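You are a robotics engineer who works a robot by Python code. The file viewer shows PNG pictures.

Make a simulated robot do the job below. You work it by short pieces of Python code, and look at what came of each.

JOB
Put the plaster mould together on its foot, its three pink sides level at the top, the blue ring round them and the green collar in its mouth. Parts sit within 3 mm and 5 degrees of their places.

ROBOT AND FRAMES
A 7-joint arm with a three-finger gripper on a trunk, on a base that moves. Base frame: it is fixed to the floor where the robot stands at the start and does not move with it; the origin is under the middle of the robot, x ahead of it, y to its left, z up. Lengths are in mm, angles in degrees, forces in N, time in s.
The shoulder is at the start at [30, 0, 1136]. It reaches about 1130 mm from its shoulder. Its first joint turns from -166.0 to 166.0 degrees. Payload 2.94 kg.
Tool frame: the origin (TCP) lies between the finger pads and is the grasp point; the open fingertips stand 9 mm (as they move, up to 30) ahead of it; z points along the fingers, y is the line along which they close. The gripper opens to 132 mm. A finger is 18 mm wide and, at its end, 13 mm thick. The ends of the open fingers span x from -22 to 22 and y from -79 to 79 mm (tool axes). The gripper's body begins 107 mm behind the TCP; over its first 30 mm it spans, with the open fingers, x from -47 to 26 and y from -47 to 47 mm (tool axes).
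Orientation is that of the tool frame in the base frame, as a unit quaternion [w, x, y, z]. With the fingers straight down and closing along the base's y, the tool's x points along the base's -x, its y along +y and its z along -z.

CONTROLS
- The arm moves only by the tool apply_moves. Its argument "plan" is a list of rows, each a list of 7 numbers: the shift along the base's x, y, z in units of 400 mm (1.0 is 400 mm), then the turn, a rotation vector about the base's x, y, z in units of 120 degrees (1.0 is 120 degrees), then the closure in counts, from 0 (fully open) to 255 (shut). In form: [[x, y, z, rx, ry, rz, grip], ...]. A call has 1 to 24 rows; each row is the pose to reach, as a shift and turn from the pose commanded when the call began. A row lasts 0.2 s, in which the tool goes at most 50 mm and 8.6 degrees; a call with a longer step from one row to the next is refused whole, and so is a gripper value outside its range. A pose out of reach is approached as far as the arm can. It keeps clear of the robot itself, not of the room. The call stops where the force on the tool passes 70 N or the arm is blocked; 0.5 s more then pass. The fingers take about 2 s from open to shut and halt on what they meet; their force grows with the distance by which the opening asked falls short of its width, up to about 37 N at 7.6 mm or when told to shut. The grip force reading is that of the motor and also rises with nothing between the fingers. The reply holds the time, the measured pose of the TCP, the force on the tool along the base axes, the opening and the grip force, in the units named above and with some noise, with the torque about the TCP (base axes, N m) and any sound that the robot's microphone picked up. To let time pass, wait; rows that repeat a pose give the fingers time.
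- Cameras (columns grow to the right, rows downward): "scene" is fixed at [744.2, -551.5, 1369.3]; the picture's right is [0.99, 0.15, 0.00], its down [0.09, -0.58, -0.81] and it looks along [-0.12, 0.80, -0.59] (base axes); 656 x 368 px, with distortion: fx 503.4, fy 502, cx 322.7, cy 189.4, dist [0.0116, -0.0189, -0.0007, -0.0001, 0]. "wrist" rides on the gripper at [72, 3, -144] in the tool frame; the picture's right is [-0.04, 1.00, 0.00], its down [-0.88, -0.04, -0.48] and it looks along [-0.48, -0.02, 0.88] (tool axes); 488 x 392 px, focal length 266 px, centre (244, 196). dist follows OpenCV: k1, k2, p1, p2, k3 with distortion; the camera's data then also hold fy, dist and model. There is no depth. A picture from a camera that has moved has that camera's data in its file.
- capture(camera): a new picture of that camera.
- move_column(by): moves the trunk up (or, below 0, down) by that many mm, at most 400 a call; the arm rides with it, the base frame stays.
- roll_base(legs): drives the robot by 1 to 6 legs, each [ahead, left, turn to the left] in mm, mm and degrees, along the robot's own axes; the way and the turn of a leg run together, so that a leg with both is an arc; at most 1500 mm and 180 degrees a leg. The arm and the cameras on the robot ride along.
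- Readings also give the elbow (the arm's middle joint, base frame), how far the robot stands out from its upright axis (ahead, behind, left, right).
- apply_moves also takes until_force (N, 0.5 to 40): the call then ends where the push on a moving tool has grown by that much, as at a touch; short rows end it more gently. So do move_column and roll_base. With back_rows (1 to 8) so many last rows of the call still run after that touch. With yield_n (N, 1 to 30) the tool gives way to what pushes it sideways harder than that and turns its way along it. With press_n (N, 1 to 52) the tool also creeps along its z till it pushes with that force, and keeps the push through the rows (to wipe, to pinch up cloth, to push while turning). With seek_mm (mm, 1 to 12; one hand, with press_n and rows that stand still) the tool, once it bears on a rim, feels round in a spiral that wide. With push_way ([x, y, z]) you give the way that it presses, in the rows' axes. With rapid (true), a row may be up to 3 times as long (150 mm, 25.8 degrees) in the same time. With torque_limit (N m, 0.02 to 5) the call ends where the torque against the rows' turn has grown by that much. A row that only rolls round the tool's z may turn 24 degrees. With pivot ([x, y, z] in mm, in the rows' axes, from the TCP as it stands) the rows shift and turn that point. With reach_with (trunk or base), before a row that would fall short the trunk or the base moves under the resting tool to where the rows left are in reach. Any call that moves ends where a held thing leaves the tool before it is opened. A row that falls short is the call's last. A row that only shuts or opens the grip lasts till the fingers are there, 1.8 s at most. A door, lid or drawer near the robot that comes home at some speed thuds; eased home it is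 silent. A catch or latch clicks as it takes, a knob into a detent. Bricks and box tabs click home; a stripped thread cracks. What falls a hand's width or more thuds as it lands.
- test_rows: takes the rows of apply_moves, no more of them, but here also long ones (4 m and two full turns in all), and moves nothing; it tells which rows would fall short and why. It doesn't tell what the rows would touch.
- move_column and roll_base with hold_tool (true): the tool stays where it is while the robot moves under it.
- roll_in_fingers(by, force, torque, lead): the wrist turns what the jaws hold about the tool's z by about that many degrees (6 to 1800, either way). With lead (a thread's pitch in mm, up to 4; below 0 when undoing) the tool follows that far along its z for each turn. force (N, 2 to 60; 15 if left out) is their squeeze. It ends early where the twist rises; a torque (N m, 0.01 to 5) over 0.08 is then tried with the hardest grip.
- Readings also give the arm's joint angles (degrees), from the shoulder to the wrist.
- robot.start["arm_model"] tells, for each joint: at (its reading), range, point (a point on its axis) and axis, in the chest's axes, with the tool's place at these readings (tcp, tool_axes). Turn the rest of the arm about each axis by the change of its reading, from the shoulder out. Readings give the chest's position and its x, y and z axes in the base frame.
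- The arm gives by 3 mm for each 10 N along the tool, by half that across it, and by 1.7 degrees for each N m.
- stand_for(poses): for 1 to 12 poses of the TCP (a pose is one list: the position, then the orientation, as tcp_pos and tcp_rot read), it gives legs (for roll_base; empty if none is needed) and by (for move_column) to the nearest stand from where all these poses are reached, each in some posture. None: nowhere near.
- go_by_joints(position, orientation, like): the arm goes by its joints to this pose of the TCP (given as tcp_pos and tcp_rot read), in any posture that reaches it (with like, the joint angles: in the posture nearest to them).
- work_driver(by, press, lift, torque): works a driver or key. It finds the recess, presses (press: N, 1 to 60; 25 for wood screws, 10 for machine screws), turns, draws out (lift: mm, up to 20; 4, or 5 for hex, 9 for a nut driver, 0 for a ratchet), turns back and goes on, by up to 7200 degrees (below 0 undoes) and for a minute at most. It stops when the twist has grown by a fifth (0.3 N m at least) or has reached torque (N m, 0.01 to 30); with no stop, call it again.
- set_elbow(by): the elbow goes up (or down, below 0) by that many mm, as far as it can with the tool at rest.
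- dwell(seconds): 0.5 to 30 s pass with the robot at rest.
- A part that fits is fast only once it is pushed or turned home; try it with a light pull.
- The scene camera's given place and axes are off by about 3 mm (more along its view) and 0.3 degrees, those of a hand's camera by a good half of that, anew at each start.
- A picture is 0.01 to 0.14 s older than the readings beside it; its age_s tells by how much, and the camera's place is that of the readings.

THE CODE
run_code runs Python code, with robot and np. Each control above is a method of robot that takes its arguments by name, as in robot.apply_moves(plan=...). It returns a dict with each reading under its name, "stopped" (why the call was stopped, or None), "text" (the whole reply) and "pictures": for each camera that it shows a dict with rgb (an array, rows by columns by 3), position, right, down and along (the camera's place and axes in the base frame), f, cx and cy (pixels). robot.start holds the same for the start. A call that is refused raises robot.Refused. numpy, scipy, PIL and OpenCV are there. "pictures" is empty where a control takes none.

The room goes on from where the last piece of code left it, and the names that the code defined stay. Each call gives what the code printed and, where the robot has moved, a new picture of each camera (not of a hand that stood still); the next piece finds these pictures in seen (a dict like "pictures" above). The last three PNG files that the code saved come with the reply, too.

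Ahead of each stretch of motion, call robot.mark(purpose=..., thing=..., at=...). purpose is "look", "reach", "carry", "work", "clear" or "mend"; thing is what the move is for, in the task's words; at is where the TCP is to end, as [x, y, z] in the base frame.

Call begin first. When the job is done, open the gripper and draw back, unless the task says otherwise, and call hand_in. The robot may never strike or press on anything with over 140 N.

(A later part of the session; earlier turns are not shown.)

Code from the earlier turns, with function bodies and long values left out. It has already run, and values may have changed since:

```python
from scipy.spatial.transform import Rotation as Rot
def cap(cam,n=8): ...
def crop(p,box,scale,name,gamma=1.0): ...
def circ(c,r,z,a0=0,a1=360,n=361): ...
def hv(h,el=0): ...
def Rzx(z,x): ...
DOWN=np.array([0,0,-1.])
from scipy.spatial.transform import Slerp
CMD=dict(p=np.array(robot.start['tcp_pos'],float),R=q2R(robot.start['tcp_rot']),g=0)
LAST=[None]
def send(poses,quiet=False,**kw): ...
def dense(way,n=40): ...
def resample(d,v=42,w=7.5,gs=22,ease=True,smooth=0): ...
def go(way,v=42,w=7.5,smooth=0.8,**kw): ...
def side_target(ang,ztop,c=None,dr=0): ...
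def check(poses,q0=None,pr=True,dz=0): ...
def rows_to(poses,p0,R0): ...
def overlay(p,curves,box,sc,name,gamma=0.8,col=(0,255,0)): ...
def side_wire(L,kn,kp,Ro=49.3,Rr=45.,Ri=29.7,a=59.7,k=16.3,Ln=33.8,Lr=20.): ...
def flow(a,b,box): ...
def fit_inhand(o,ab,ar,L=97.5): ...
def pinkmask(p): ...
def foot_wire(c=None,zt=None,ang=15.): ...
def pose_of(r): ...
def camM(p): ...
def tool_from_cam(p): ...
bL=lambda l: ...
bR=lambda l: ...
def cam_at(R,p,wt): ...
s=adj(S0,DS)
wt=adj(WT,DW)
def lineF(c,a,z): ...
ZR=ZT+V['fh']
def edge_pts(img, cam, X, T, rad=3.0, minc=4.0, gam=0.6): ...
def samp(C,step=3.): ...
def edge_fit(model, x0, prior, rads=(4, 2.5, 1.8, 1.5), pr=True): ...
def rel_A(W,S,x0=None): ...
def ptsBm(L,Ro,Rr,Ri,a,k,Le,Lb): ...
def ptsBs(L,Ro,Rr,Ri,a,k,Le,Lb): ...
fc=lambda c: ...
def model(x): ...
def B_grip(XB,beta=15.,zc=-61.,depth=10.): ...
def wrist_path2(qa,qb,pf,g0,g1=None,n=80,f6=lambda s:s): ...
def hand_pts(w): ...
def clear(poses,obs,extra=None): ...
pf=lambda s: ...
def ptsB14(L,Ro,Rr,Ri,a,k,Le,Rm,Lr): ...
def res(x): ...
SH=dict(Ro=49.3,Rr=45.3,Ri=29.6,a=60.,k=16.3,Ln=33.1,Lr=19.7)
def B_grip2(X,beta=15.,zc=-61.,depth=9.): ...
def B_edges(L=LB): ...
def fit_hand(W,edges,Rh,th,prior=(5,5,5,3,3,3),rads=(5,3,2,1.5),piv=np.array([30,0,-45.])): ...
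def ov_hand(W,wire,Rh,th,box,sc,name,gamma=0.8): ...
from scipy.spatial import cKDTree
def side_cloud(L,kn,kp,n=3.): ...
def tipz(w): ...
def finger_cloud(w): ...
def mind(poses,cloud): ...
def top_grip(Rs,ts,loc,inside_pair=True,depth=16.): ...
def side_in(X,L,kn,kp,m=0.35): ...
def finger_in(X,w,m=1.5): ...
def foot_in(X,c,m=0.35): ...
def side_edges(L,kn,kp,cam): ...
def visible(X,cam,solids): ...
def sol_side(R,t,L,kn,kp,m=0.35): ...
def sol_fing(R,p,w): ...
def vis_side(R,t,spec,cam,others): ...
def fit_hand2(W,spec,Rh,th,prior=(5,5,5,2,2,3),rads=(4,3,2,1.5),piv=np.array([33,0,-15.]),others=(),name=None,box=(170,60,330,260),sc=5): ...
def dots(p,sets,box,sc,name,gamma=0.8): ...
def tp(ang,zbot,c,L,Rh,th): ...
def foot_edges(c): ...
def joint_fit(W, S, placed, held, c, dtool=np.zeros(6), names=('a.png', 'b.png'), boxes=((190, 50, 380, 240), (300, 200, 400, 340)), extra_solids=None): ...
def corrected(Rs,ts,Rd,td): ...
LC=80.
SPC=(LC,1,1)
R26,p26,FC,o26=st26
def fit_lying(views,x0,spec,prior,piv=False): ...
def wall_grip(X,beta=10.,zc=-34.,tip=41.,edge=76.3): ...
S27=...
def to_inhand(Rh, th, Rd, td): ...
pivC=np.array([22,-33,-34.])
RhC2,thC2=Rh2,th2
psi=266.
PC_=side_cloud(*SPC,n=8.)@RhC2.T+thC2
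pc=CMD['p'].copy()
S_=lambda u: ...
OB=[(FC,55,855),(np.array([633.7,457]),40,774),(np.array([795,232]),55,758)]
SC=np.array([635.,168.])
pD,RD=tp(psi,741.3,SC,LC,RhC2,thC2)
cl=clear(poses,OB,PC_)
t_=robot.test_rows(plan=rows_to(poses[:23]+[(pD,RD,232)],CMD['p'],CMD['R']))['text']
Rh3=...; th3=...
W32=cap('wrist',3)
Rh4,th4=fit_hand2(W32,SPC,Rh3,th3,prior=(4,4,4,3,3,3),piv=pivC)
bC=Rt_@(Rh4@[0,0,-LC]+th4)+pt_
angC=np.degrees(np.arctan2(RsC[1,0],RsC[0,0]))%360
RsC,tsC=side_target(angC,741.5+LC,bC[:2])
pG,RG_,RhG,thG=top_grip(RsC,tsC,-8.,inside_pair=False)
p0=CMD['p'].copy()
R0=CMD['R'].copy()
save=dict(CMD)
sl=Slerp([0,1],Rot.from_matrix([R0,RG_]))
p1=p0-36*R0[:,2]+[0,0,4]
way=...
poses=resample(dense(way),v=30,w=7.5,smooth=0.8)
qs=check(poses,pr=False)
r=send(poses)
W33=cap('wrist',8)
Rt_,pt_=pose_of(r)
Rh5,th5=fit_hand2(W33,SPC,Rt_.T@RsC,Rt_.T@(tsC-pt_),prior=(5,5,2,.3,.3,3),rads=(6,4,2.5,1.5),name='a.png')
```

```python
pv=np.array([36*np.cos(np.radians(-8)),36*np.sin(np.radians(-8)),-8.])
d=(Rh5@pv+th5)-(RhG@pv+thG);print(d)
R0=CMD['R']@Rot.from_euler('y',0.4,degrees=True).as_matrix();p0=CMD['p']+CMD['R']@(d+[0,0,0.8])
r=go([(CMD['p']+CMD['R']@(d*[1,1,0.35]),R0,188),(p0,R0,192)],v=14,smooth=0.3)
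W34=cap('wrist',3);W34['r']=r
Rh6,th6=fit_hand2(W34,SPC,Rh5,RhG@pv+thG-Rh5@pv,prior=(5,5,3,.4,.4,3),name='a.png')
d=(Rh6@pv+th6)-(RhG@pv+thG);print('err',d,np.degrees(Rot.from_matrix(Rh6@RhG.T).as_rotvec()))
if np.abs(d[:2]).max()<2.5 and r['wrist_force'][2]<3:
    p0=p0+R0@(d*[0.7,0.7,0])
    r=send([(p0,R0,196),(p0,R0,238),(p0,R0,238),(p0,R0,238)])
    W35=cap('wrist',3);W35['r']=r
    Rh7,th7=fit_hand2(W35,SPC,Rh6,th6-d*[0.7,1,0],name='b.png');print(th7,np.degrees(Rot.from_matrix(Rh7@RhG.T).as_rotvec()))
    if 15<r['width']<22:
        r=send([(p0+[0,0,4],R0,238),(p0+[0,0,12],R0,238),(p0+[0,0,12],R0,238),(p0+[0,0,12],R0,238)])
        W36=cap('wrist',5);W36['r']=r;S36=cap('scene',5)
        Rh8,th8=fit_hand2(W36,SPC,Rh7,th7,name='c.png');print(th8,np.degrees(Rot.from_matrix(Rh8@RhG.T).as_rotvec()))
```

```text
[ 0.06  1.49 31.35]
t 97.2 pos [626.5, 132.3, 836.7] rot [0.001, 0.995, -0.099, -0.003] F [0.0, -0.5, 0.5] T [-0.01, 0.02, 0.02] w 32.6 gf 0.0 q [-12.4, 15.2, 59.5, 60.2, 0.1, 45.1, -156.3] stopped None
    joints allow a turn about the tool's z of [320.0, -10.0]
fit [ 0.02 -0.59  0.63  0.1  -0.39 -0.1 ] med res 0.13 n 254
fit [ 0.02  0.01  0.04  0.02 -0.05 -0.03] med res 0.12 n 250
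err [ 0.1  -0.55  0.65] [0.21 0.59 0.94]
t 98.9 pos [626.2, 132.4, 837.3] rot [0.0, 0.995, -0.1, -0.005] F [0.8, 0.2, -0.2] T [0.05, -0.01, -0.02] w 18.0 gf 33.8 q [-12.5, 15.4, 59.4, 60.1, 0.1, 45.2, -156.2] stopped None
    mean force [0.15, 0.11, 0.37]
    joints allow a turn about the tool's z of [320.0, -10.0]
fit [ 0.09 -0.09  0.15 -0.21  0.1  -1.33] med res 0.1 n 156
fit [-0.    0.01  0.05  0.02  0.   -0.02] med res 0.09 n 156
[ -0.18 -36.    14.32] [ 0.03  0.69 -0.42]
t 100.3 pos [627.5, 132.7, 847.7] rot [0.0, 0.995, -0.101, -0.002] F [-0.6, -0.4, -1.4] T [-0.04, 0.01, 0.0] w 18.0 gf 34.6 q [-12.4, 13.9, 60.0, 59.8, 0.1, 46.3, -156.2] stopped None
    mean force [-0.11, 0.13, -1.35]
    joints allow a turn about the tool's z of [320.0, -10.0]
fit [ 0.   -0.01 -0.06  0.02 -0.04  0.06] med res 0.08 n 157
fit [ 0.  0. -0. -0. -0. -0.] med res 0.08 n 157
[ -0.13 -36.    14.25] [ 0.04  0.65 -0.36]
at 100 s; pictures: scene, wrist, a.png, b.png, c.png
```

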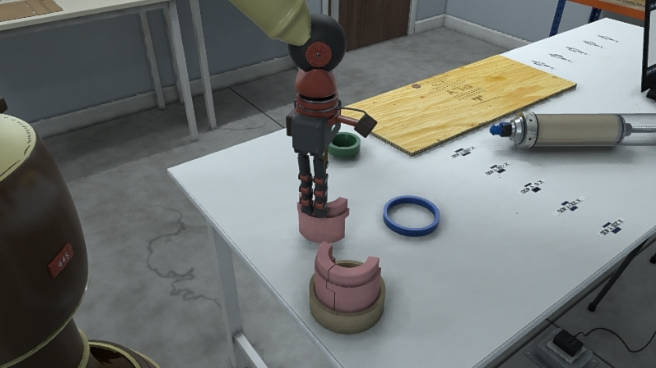

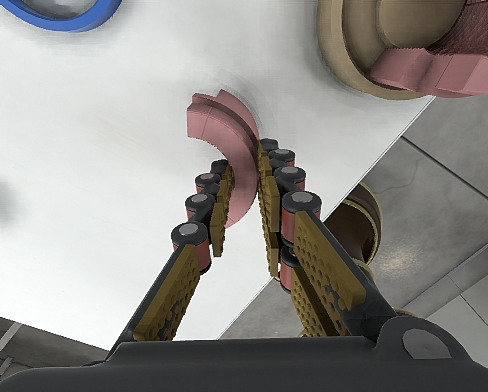

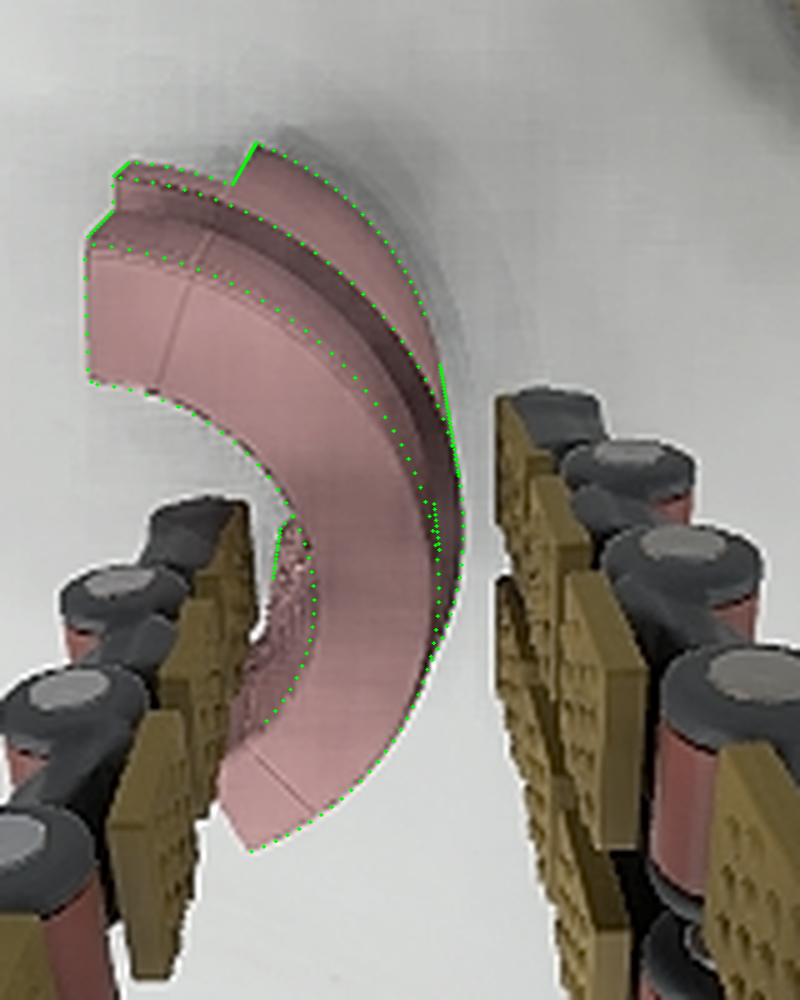

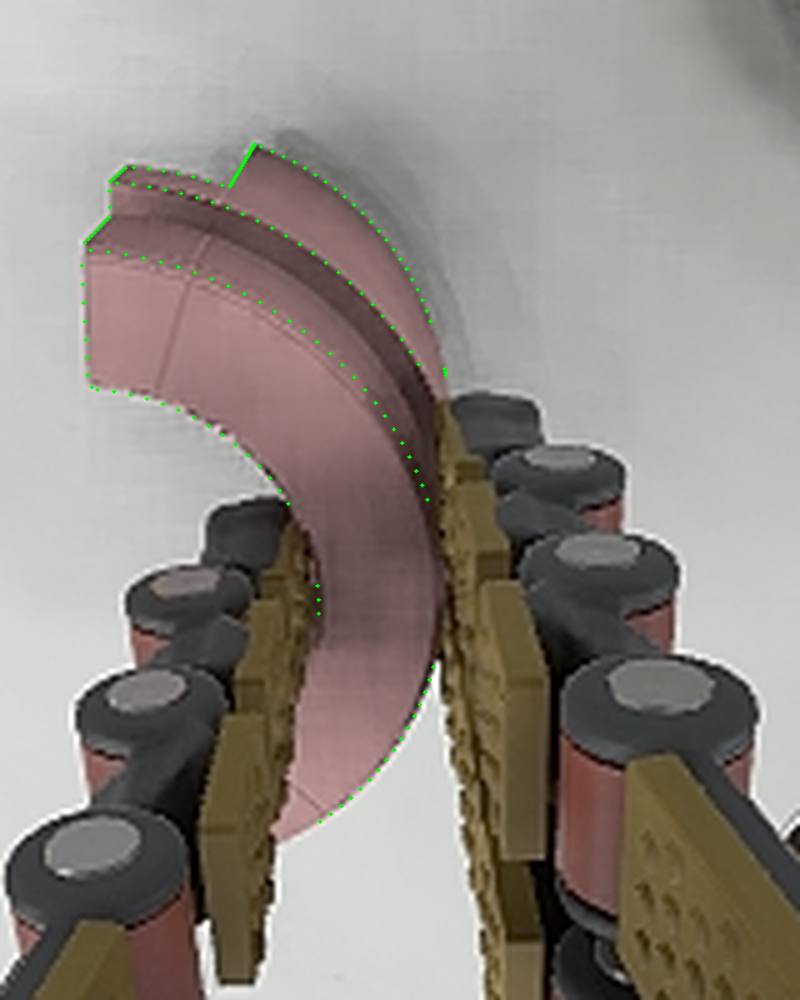

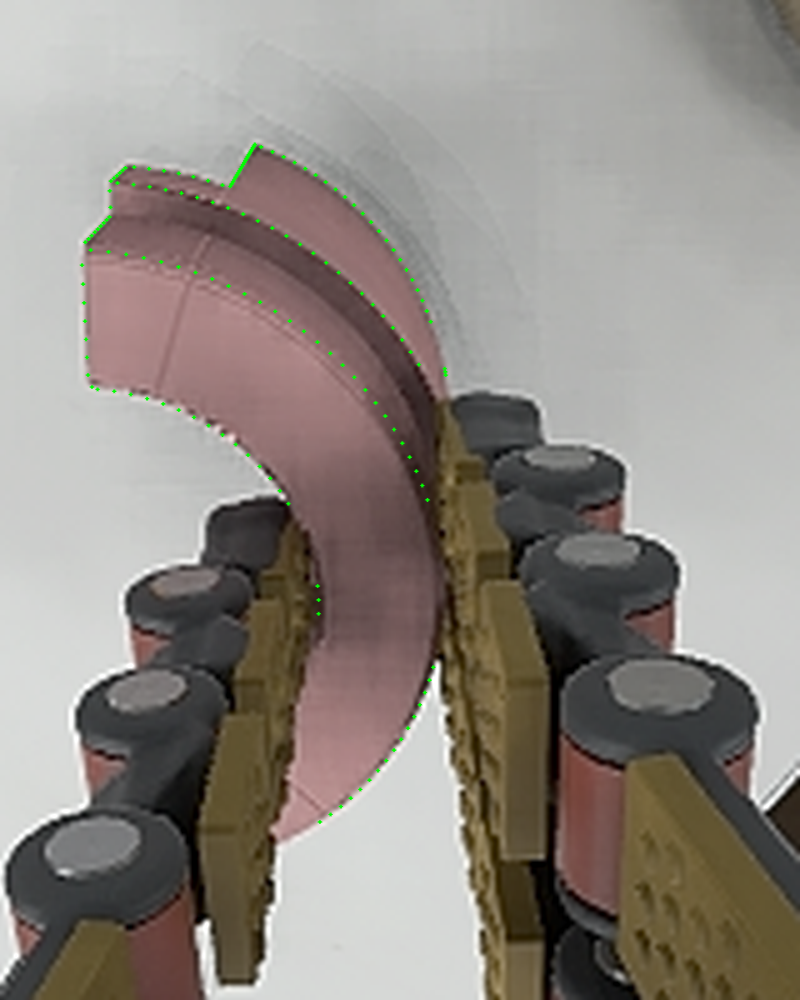

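```python
RhC3,thC3=Rh8,th8
# present mould in the scene frame
def fit_mould(S,placed,c):
    n=len(placed)
    def state(x): return np.array(c)+x[:2],[(spec,)+side_target(ang+x[2+4*i],zt+x[3+4*i],np.array(xy)+x[4+4*i:6+4*i]) for i,(spec,ang,zt,xy) in enumerate(placed)]
    x=np.zeros(2+4*n);cc,o=state(x);base=[lambda Q:foot_in(Q,cc)]
    E=[vis_side(Rs,ts,spec,s,base+[sol_side(q[1],q[2],*q[0],m=-0.6) for k_,q in enumerate(o) if k_!=j]) for j,(spec,Rs,ts) in enumerate(o)]
    X,T=foot_edges(cc);ok=visible(X,np.array(s['position']),base+[sol_side(q[1],q[2],*q[0],m=-0.8) for q in o]);Xf,Tf=X[ok]-[cc[0],cc[1],0],T[ok]
    def model(x):
        cc,o=state(x);return [(S['f32'],s,X@q[1].T+q[2],T@q[1].T) for (X,T),q in zip(E,o)]+[(S['f32'],s,Xf+[cc[0],cc[1],0],Tf)]
    x=edge_fit(model,x,[3,3]+[3,1,2,2]*n,(2.5,2,1.3));return state(x)
def as_placed(o): return [[q[0],np.degrees(np.arctan2(q[1][1,0],q[1][0,0]))%360,q[2][2],q[2][:2].copy()] for q in o]
cc,o=fit_mould(S27,as_placed(o26),FC);PL=as_placed(o);print(cc,PL)
aC=74.7;toff=np.array([-0.9,-1.9])   # hand readings lie this far from the scene frame here
Rt_,pt_=pose_of(LAST[0]);R_now=Rt_@RhC3;a_now=np.degrees(np.arctan2(R_now[1,0],R_now[0,0]))%360;b_now=Rt_@(RhC3@[0,0,-LC]+thC3)+pt_
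ctr=FC+toff
ways=[(a_now-8,b_now[2]+18,b_now[:2]),(a_now-65,ZR+10,[668,150]),(a_now-125,ZR+14,[700,125]),(aC+8,ZR+14,ctr+75*hv(aC)[:2]),(aC,ZR+12,ctr+32*hv(aC)[:2]),(aC,ZR+8,ctr+4*hv(aC)[:2])]
poses=resample(dense([tp(a_,z_,np.array(c_),LC,RhC3,thC3)+(238,) for a_,z_,c_ in ways]),v=18,w=8.2,smooth=0.7);print(len(poses))
cC_=side_cloud(*SPC)@RhC3.T+thC3;TM=cKDTree(np.vstack([side_cloud(*q[0])@q[1].T+q[2] for q in o]))
dm=[round(TM.query(cC_@R.T+p)[0].min()) for p,R,g in poses];print(dm)
cl=clear(poses,[(FC,60,ZR),(np.array([795,232]),55,758)],cC_);print(cl.T)
idx=np.unique(np.linspace(0,len(poses)-1,24).round().astype(int))
t_=robot.test_rows(plan=rows_to([poses[i] for i in idx],CMD['p'],CMD['R']))['text'];print(t_)
if t_.startswith('every') and min(dm[:-2])>=12 and cl[:,0].min()>=7:
    pF,RF=tp(aC,ZR-7.5,ctr,LC,RhC3,thC3)
    robot.mark(purpose='carry',thing='short pink side',at=[float(v) for v in pF])
    r=send(poses[:len(poses)-12]);
    if not r['stopped']: r=send(poses[len(poses)-12:])
    W37=cap('wrist',8);W37['r']=r;S37=cap('scene',8)
    x37,st37=joint_fit(W37,S37,PL,(SPC,RhC3,thC3),cc,np.array([1,2,-1,0,0,0.]),boxes=((110,50,300,240),(300,200,400,340)))
```

```text
fit [ 0.09  0.15  1.71  0.02 -0.11 -0.16 -0.03  0.14  0.08  0.82] med res 0.19 n 639
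[697.    -3.84] [[(97.5, -1, -1), np.float64(196.40341886165987), np.float64(854.1380561891605), array([695.94,  -4.35])], [(89.0, 1, -1), np.float64(314.53527449569714), np.float64(854.1697256859326), array([697.57,  -4.82])]]
28
[91, 90, 88, 86, 83, 80, 77, 73, 71, 69, 68, 66, 65, 65, 67, 68, 66, 63, 61, 59, 59, 59, 59, 51, 38, 26, 11, 3]
[[ 73.  72.  69.  66.  62.  58.  55.  53.  52.  50.  50.  50.  52.  54.  57.  59.  57.  51.  47.  42.  39.  36.  33.  24.  15.  13.  11.  10.]
 [ 98. 104. 107. 108. 110. 113. 116. 115. 110. 103.  97.  90.  82.  75.  69.  65.  64.  65.  69.  74.  79.  83.  88.  98. 113. 129. 145. 153.]
 [ 22.  32.  35.  38.  41.  44.  46.  49.  51.  52.  52.  53.  53.  54.  54.  55.  55.  55.  55.  55.  55.  55.  55.  54.  54.  52.  50.  49.]]
every row is in reach
t 104.0 pos [673.7, 149.9, 890.0] rot [0.007, -0.375, 0.927, 0.003] F [-0.4, -1.0, -1.2] T [-0.01, -0.02, -0.01] w 18.0 gf 33.7 q [-12.8, 19.2, 51.9, 56.5, 0.8, 51.4, -31.8] stopped None
    joints allow a turn about the tool's z of [200.0, -140.0]
t 107.2 pos [710.3, 30.6, 883.1] rot [0.009, 0.203, 0.979, -0.001] F [0.3, 1.4, -0.4] T [-0.01, -0.02, -0.05] w 18.0 gf 33.9 q [-2.7, 22.5, 51.2, 52.6, -0.4, 52.3, 26.4] stopped None
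    joints allow a turn about the tool's z of [140.0, -190.0]
fit [ 0.66  0.38 -1.26 -0.04 -0.07  0.78  0.05 -0.25 -0.34  0.18  0.29 -0.11  0.06 -0.18 -0.03 -0.14  0.17  0.09  0.03  0.07 -0.04 -0.09] med res 0.16 n 1302
foot [697.05  -4.08]
L 97.5 ang 196.06 top-foot [-0.82 -0.37 72.66] bottom-foot [ -0.82  -0.37 -24.84]
L 89.0 ang 314.60 top-foot [ 0.49 -0.88 72.34] bottom-foot [  0.49  -0.88 -16.66]
L 80.0 ang 75.80 top-foot [ 0.36  1.84 85.91] bottom-foot [0.99 1.52 5.92]
at 107 s; pictures: scene, wrist, a.png, b.png
```

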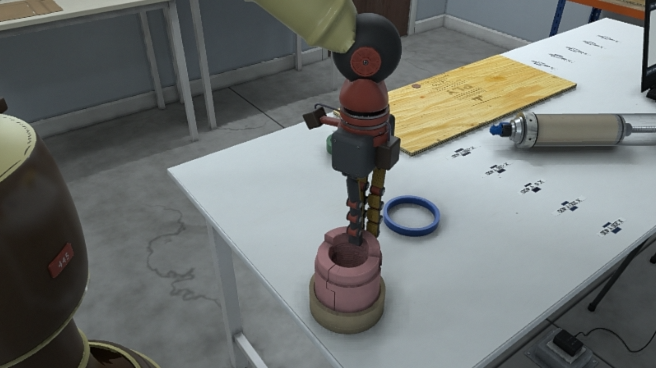

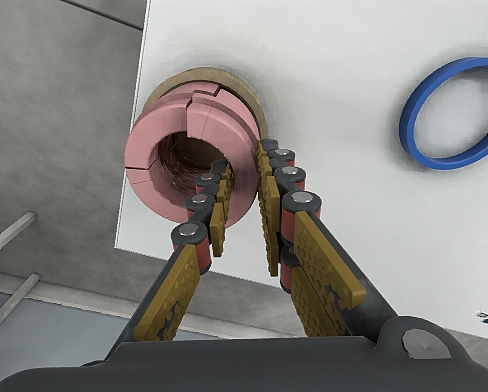

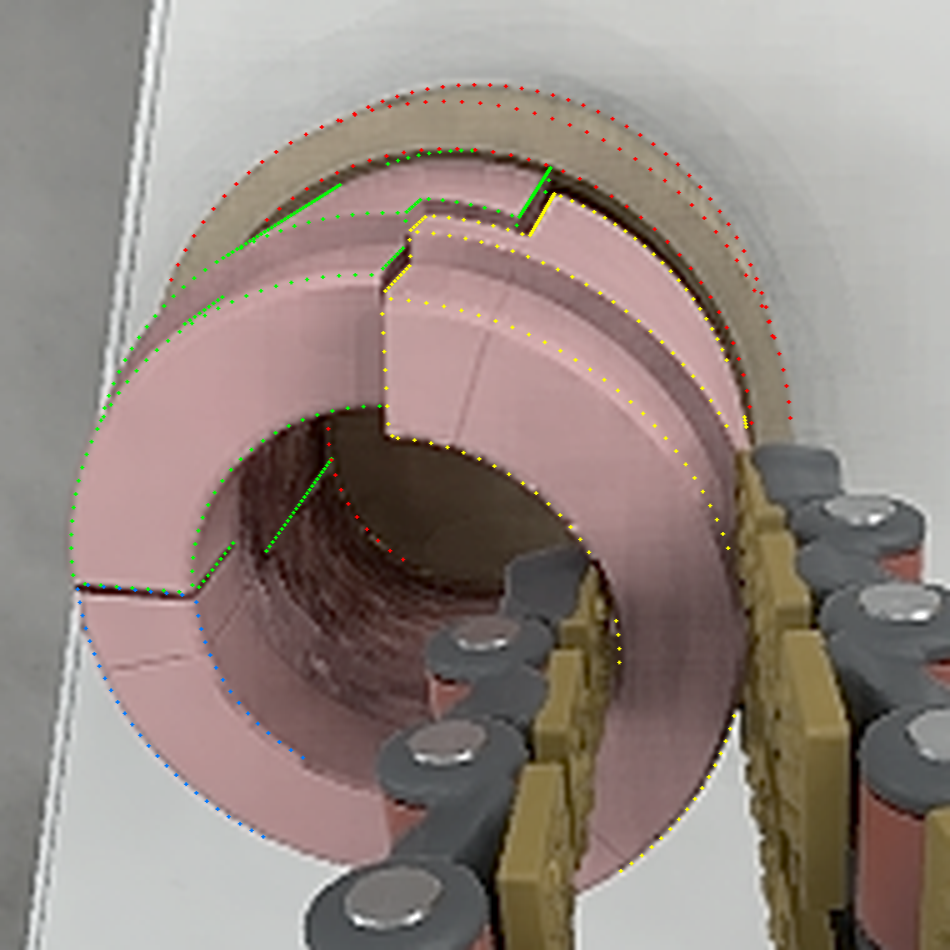

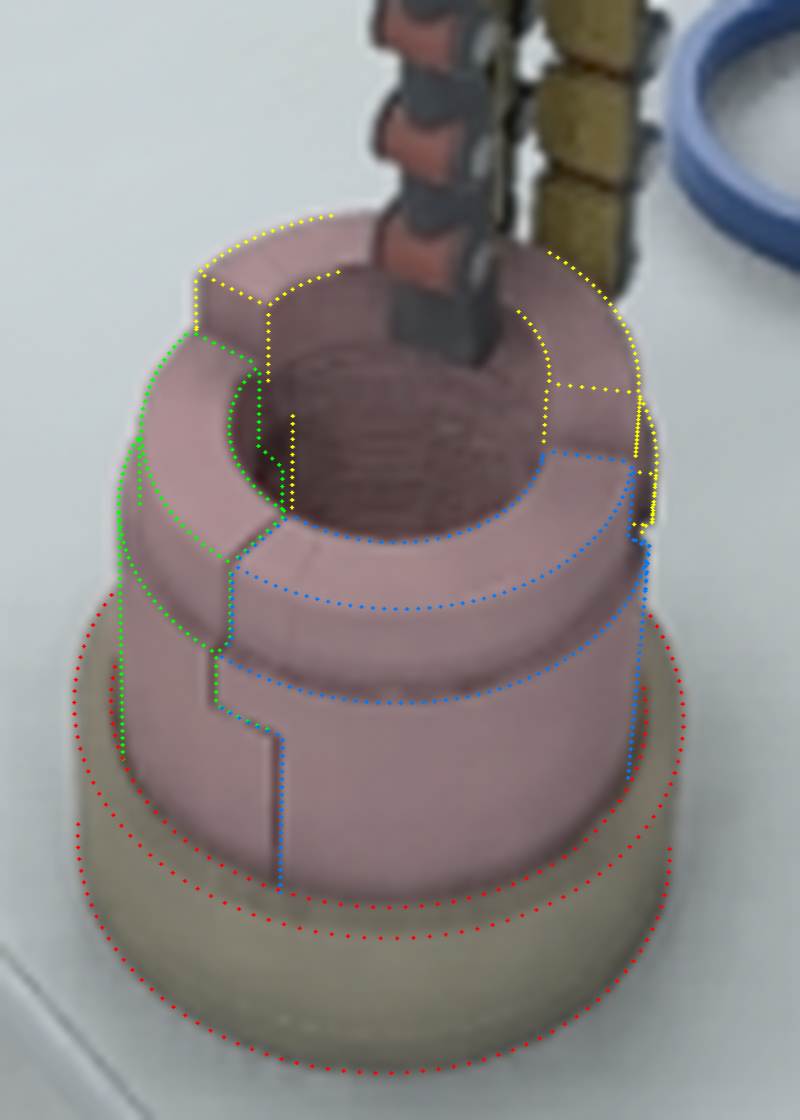

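```python
PL[0][1]=194.5
x37,st37=joint_fit(W37,S37,PL,(SPC,RhC3,thC3),cc,np.array([0.7,0.4,-1.2,0,0,0.]),boxes=((110,50,300,240),(300,200,400,340)))
R,p,cc,o=st37;Rs,ts=o[2][1],o[2][2];b=ts-Rs[:,2]*LC
angs=[np.degrees(np.arctan2(q[1][1,0],q[1][0,0]))%360 for q in o];aC=(angs[0]-120+angs[1]-240)/2;da=aC-angs[2]
dxy=cc+0.7*hv(aC)[:2]-(0.7*b[:2]+0.3*ts[:2]);print('turn',da,'shift',dxy)
D=Rot.from_euler('z',np.clip(da,-1,1),degrees=True).as_matrix();dp=(D@(p-ts)+ts-p)+[dxy[0],dxy[1],0];p0=CMD['p']+dp;R0=D@CMD['R']
if np.abs(dxy).max()<2.5:
    r=send([(p0+[0,0,-z],R0,238) for z in(1,4,7,10,12,14,16,18,20)],until_force=4)
    W38=cap('wrist',6);W38['r']=r;S38=cap('scene',6)
    x38,st38=joint_fit(W38,S38,as_placed(o[:2]),(SPC,RhC3,thC3),cc,x37[:6],boxes=((90,50,280,250),(300,200,400,340)))
```

```text
fit [ 0.92  0.33 -1.22 -0.07 -0.07  0.29  0.02 -0.24  1.04  0.29  0.24 -0.04  0.12 -0.23 -0.1  -0.18  0.2   0.09  0.07  0.05 -0.08 -0.15] med res 0.17 n 1313
foot [697.02  -4.08]
L 97.5 ang 195.54 top-foot [-0.85 -0.31 72.78] bottom-foot [ -0.85  -0.31 -24.72]
L 89.0 ang 314.65 top-foot [ 0.45 -0.92 72.3 ] bottom-foot [  0.45  -0.92 -16.7 ]
L 80.0 ang 75.37 top-foot [ 0.36  1.91 85.91] bottom-foot [1.06 1.55 5.92]
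turn -0.2797669249116552 shift [-0.67 -0.98]
t 109.5 pos [710.7, 28.9, 869.3] rot [0.009, 0.203, 0.979, -0.001] F [0.5, -1.6, -0.7] T [-0.03, 0.0, -0.04] w 18.0 gf 33.4 q [-2.5, 23.7, 51.3, 52.4, -0.4, 51.3, 26.3] stopped stopped in row 9: the force on the tool changed by as much as was asked; the commanded pose now lies on the row's line, as far along as the tool got
    joints allow a turn about the tool's z of [140.0, -190.0]
    stopped in row 9 the force on the tool changed by as much as was asked; the commanded pose now lies on the row's line, as far along as the tool got
fit [ 1.06  0.23 -0.58 -0.09 -0.11  0.37 -0.02  0.03 -0.09 -0.17 -0.07  0.06 -0.03 -0.13 -0.07  0.01  0.25  0.09  0.1   0.04  0.19 -0.09] med res 0.19 n 1269
foot [697.    -4.05]
L 97.5 ang 195.45 top-foot [-0.89 -0.28 72.61] bottom-foot [ -0.89  -0.28 -24.89]
L 89.0 ang 314.62 top-foot [ 0.4  -0.94 72.16] bottom-foot [  0.4   -0.94 -16.84]
L 80.0 ang 75.40 top-foot [ 0.93  0.07 72.7 ] bottom-foot [ 1.34 -0.16 -7.3 ]
at 110 s; pictures: scene, wrist, a.png, b.png
```

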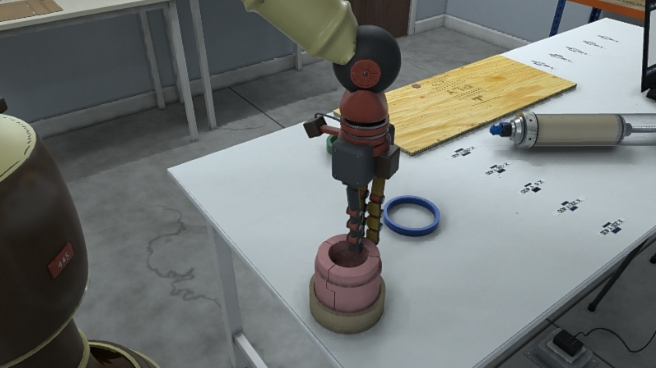

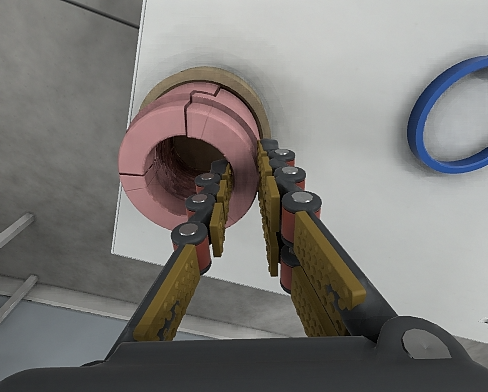

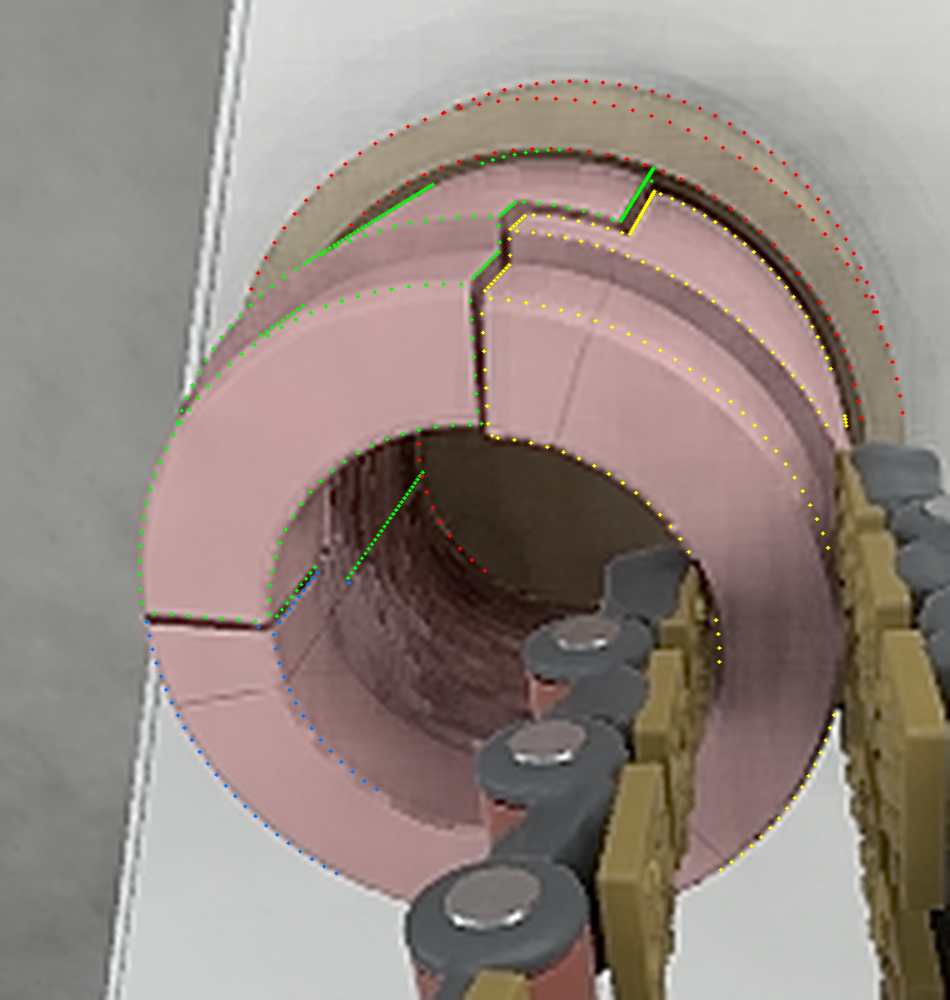

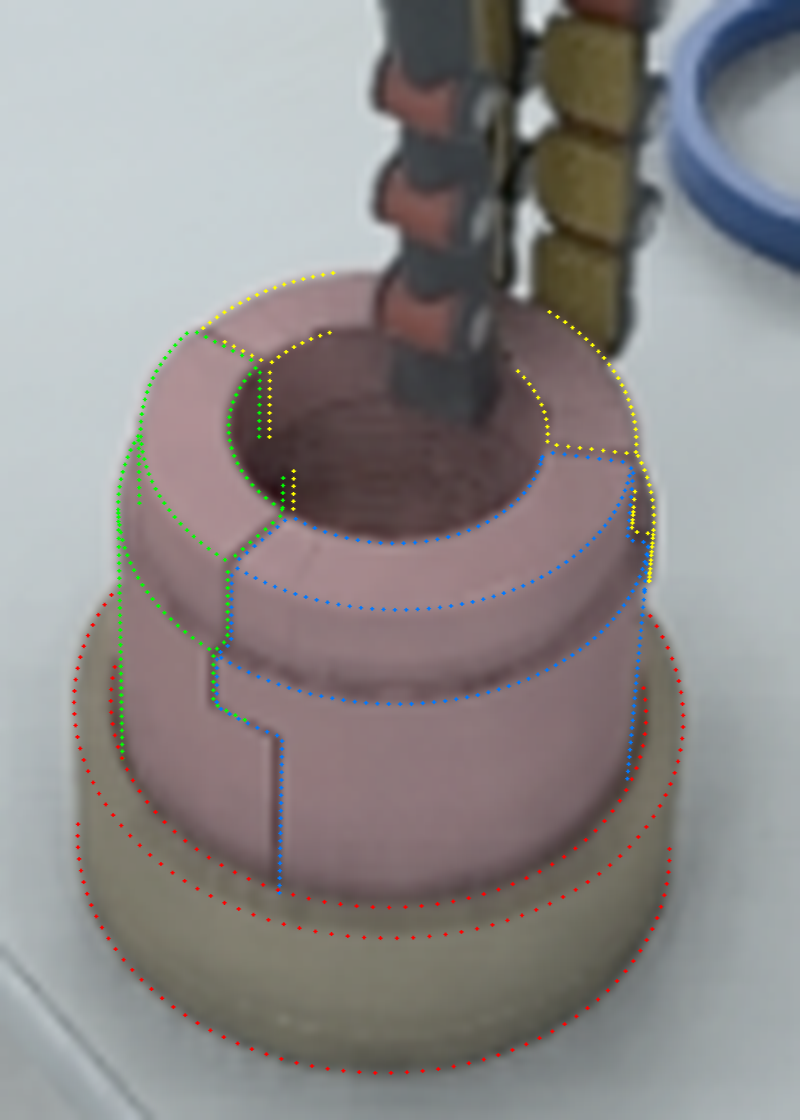

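```python
R38,p38,FC,o38=st38
cloudM=np.vstack([side_cloud(*q[0])@q[1].T+q[2] for q in o38])
p0=CMD['p'].copy();R0=CMD['R'].copy()
RR=Rzx(DOWN,hv(165));RING=np.array([795.,231.5])
save=dict(CMD);CMD['g']=190
way=[(p0+[0,0,30],R0,190),(p0+[12,40,38],R0,165),(np.array([778,185,868.]),RR,50),(np.array([RING[0],RING[1],812.]),RR,16)]
poses=resample(dense(way),v=30,w=7.8,smooth=0.6);CMD.update(save);print(len(poses),mind(poses,cloudM))
robot.mark(purpose='clear',thing='short pink side',at=[float(v) for v in p0+[0,0,30]])
r=send([(p0,R0,190)])
robot.mark(purpose='reach',thing='blue ring',at=[float(RING[0]),float(RING[1]),762])
r=send(poses)
W39=cap('wrist',8);W39['r']=r;S39=cap('scene',8)
crop(W39,(130,40,360,270),4,'a.png',0.8);crop(S39,(295,225,400,340),8,'b.png',0.7)
```

```text
12 [  7.  17.  21.  21.  30.  46.  59.  74.  89. 101. 115. 123.]
t 110.5 pos [710.5, 29.1, 868.4] rot [0.009, 0.203, 0.979, -0.002] F [-0.2, -0.5, -0.9] T [0.01, 0.0, 0.0] w 33.1 gf 0.1 q [-2.6, 23.7, 51.3, 52.5, -0.5, 51.2, 26.4] stopped None
    mean force [0.26, 0.19, 0.2]
    joints allow a turn about the tool's z of [140.0, -190.0]
t 113.4 pos [793.9, 231.7, 810.3] rot [0.0, 0.133, 0.991, -0.002] F [0.4, 0.2, 1.0] T [0.01, -0.02, 0.0] w 123.8 gf 0.0 q [-17.0, 53.9, 32.6, 31.1, -0.3, 62.1, 32.4] stopped None
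    joints allow a turn about the tool's z of [140.0, -200.0]
at 113 s; pictures: scene, wrist, a.png, b.png
```

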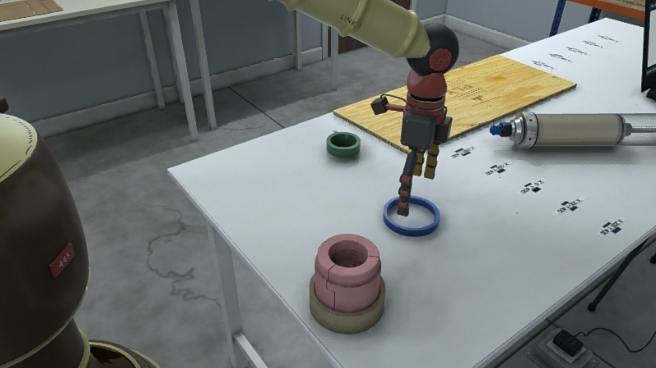

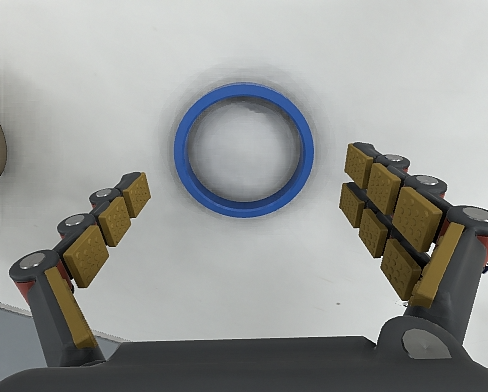

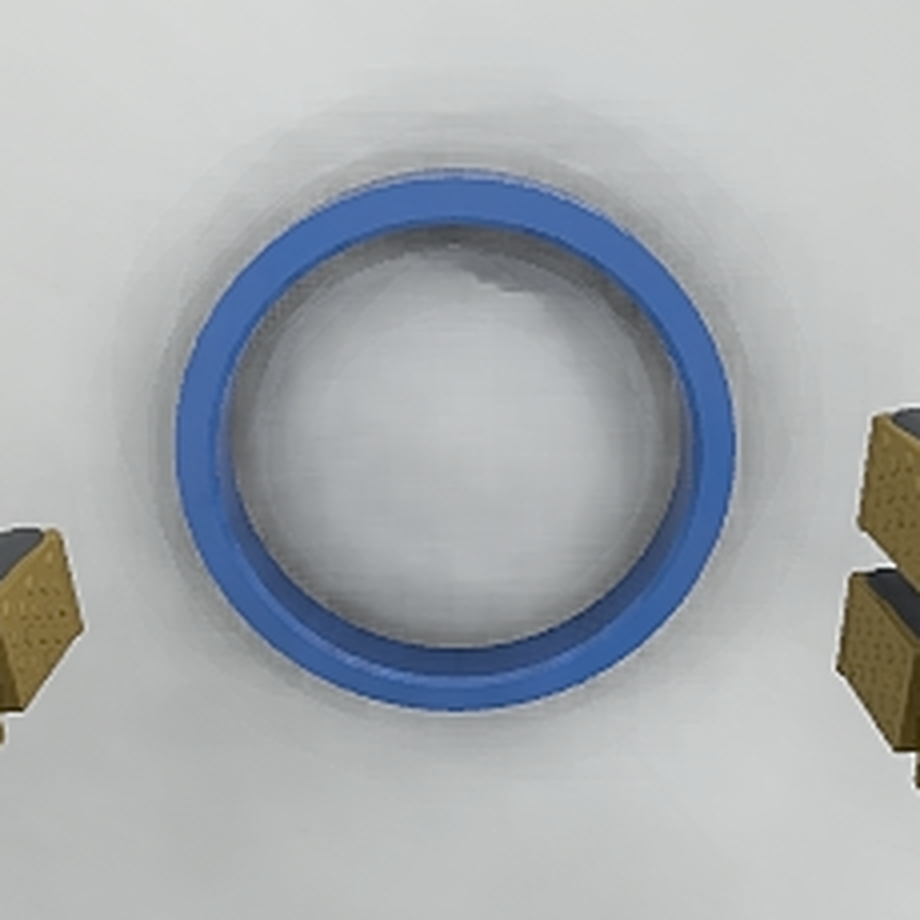

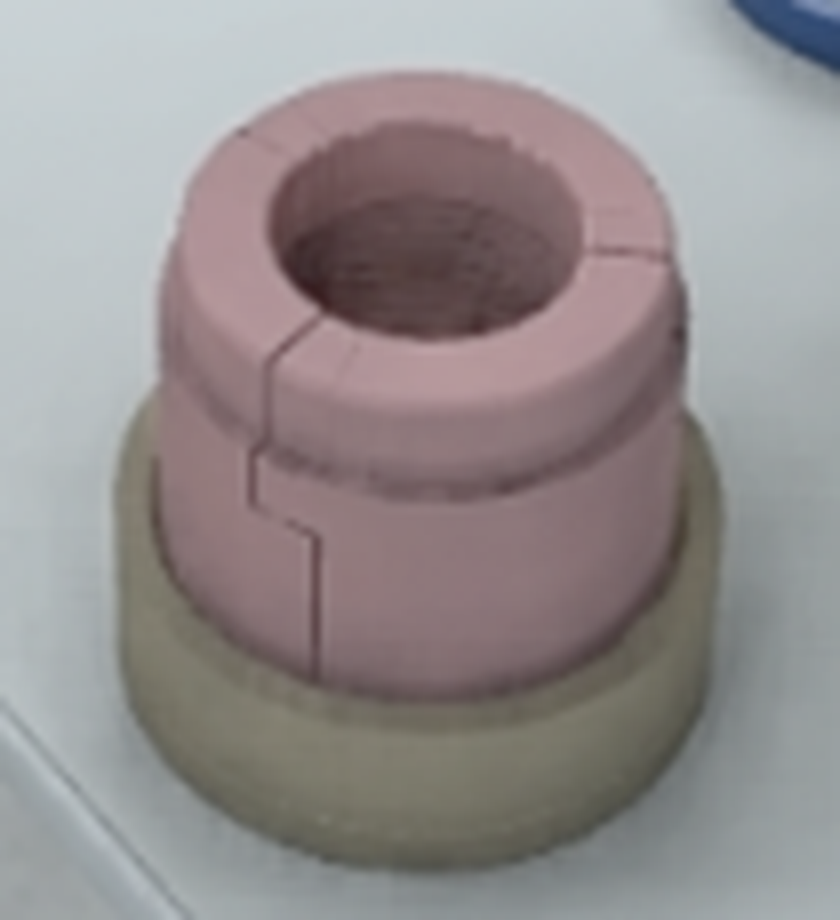

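```python
Rt_,pt_=pose_of(W39['r']);w39=cam_at(Rt_,pt_,wt)
def model(x):
    c=x[:2];z0=741.8;h,Ro,Ri,Rb=x[2:]
    cs=[circ(c,Ro,z0+h,225,465),circ(c,Rb,z0,-90,60),circ(c,Ri,z0+h,135,195),circ(c,Ro,z0,145,185)]
    n=[80,50,20,14];out=[]
    for C,k in zip(cs,n):
        i=np.linspace(0,359,k).astype(int);T=C[i+1]-C[i];out.append((W39['f32'],w39,C[i],T/np.linalg.norm(T,axis=1)[:,None]))
    return out
xr=edge_fit(model,[795,231,14.4,54.1,47,47],[6,6,.3,2,2,2],(5,3,2,1.5))
dots(w39|{'rgb':W39['rgb']},[m[2] for m in model(xr)],(165,70,325,230),6,'a.png',0.7)
print(Rt_.T@(np.array([xr[0],xr[1],741.8])-pt_))
```

```text
fit [795.24 229.96  14.41  54.69  48.16  46.92] med res 0.06 n 164
[-1.72 -1.05 68.51]
at 113 s; pictures: a.png
```

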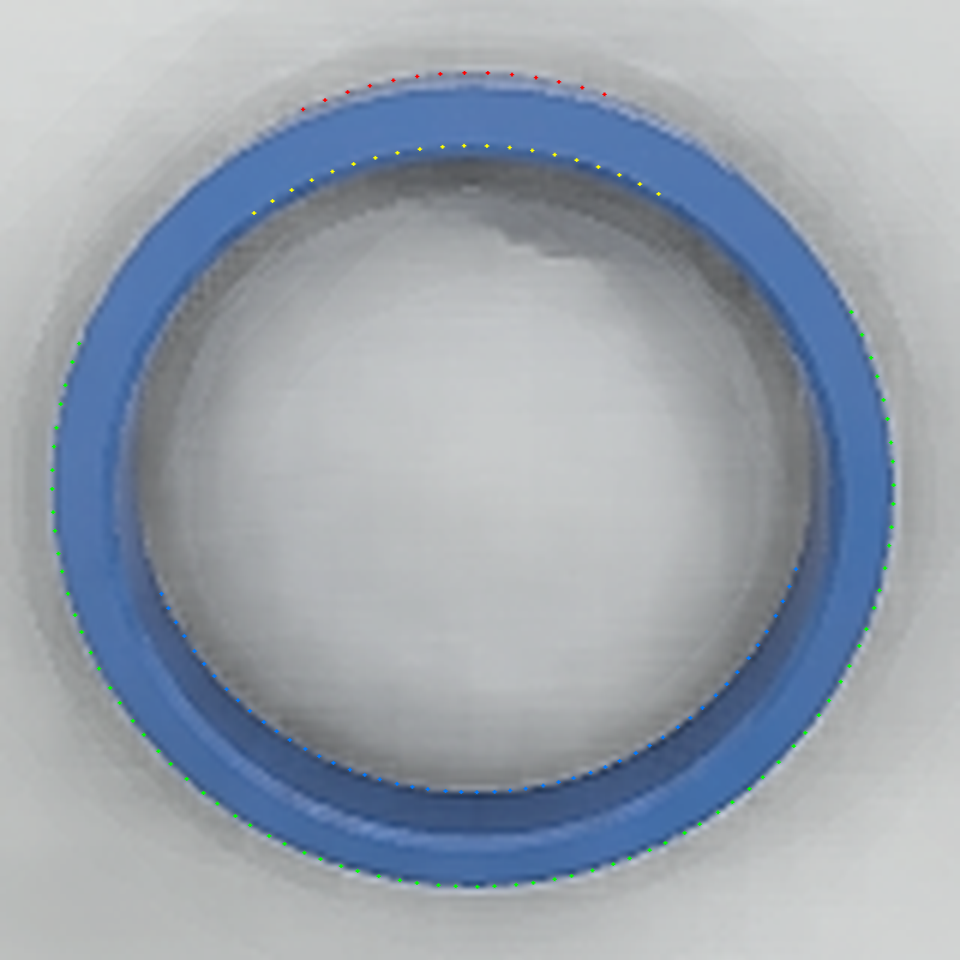

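```python
e=CMD['p']-pt_
p0=np.array([xr[0]+e[0]*0.5,xr[1]+e[1]*0.5,762.5]);R0=CMD['R'].copy()
r=go([(p0+[0,0,22],R0,22),(p0,R0,24)],v=18,smooth=0.3)
def ring_edges(Rg,tg,cam,others,Ro=54.5,Ri=46.6,h=14.4):
    inside=lambda Q:(lambda L:(np.hypot(L[...,0],L[...,1])>Ri+.35)&(np.hypot(L[...,0],L[...,1])<Ro-.35)&(L[...,2]>.35)&(L[...,2]<h-.35))((Q-tg)@Rg)
    S_=[samp(q,3.) for q in(circ([0,0],Ro,h),circ([0,0],Ro,0),circ([0,0],Ri,1.2),circ([0,0],Ri,h-1.2))]
    X=np.vstack([q[0] for q in S_]);T=np.vstack([q[1] for q in S_]);ok=visible(X@Rg.T+tg,np.array(cam['position']),[inside]+others)
    # keep the upper bore edge only on the side near the camera
    c=Rg.T@(np.array(cam['position'])-tg);far=(abs(X[:,2]-(h-1.2))<.01)&(X[:,:2]@c[:2]/np.linalg.norm(c[:2])<25)
    ok&=~far;return X[ok],T[ok]
def fit_ring(W,Rg,tg,prior=(4,4,3,1,1),name='a.png'):
    X,T=ring_edges(Rg,tg,wt,[sol_fing(np.eye(3),np.zeros(3),W['r']['width'])])
    pose=lambda x:(Rot.from_rotvec(np.radians([x[3],x[4],0])).as_matrix()@Rg,tg+x[:3])
    def model(x):
        R,t=pose(x);return [(W['f32'],wt,X@R.T+t,T@R.T)]
    x=edge_fit(model,np.zeros(5),prior,(5,3,2,1.5));dots(wt|{'rgb':W['rgb']},[model(x)[0][2]],(135,65,355,275),4,name,0.7);return pose(x)
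W40=cap('wrist',3);W40['r']=r;Rt_,pt_=pose_of(r)
Rr_,tr_=fit_ring(W40,Rt_.T,Rt_.T@(np.array([xr[0],xr[1],741.8])-pt_),prior=(4,4,2,.3,.3));print(tr_)
if np.abs(tr_[:2]).max()<3.5 and r['wrist_force'][2]<3:
    p0=p0+R0@(tr_*[0.8,0.8,0])
    r=send([(p0,R0,30),(p0,R0,60),(p0,R0,60),(p0,R0,60)])
    if 105<r['width']<112:
        r=send([(p0+[0,0,4],R0,60),(p0+[0,0,12],R0,60),(p0+[0,0,12],R0,60),(p0+[0,0,12],R0,60)])
    W41=cap('wrist',4);W41['r']=r
    Rr_,tr_=fit_ring(W41,Rr_,tr_*[0,0,1],name='b.png');print(tr_,Rr_[:,2].round(4).tolist())
```

```text
t 114.6 pos [795.8, 231.3, 762.1] rot [-0.002, 0.133, 0.991, -0.005] F [-0.1, 0.0, 0.8] T [0.01, 0.02, -0.03] w 119.5 gf 0.0 q [-16.8, 59.1, 31.7, 29.2, -0.3, 59.9, 32.3] stopped None
    joints allow a turn about the tool's z of [140.0, -200.0]
fit [-0.53  1.69 -1.66  0.1   0.29] med res 0.25 n 244
[-0.4   0.46 18.65]
t 116.5 pos [796.8, 231.4, 761.3] rot [0.002, 0.133, 0.991, -0.003] F [0.5, 0.1, 0.7] T [0.0, 0.13, 0.02] w 108.5 gf 32.1 q [-16.9, 58.9, 31.8, 29.4, -0.3, 59.5, 32.3] stopped None
    mean force [0.05, 0.22, 1.11]
    joints allow a turn about the tool's z of [140.0, -200.0]
t 117.9 pos [795.0, 230.7, 773.7] rot [0.003, 0.133, 0.991, -0.002] F [-0.1, -0.1, -0.9] T [0.01, 0.04, 0.05] w 108.5 gf 32.0 q [-16.9, 57.3, 33.1, 28.9, -0.4, 60.1, 32.3] stopped None
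    mean force [-0.4, 0.23, -0.03]
    joints allow a turn about the tool's z of [140.0, -200.0]
fit [0.06 0.21 0.57 0.24 0.14] med res 0.25 n 221
[ 0.06  0.21 19.22] [-0.0048, -0.0044, -1.0]
at 118 s; pictures: scene, wrist, a.png, b.png
```

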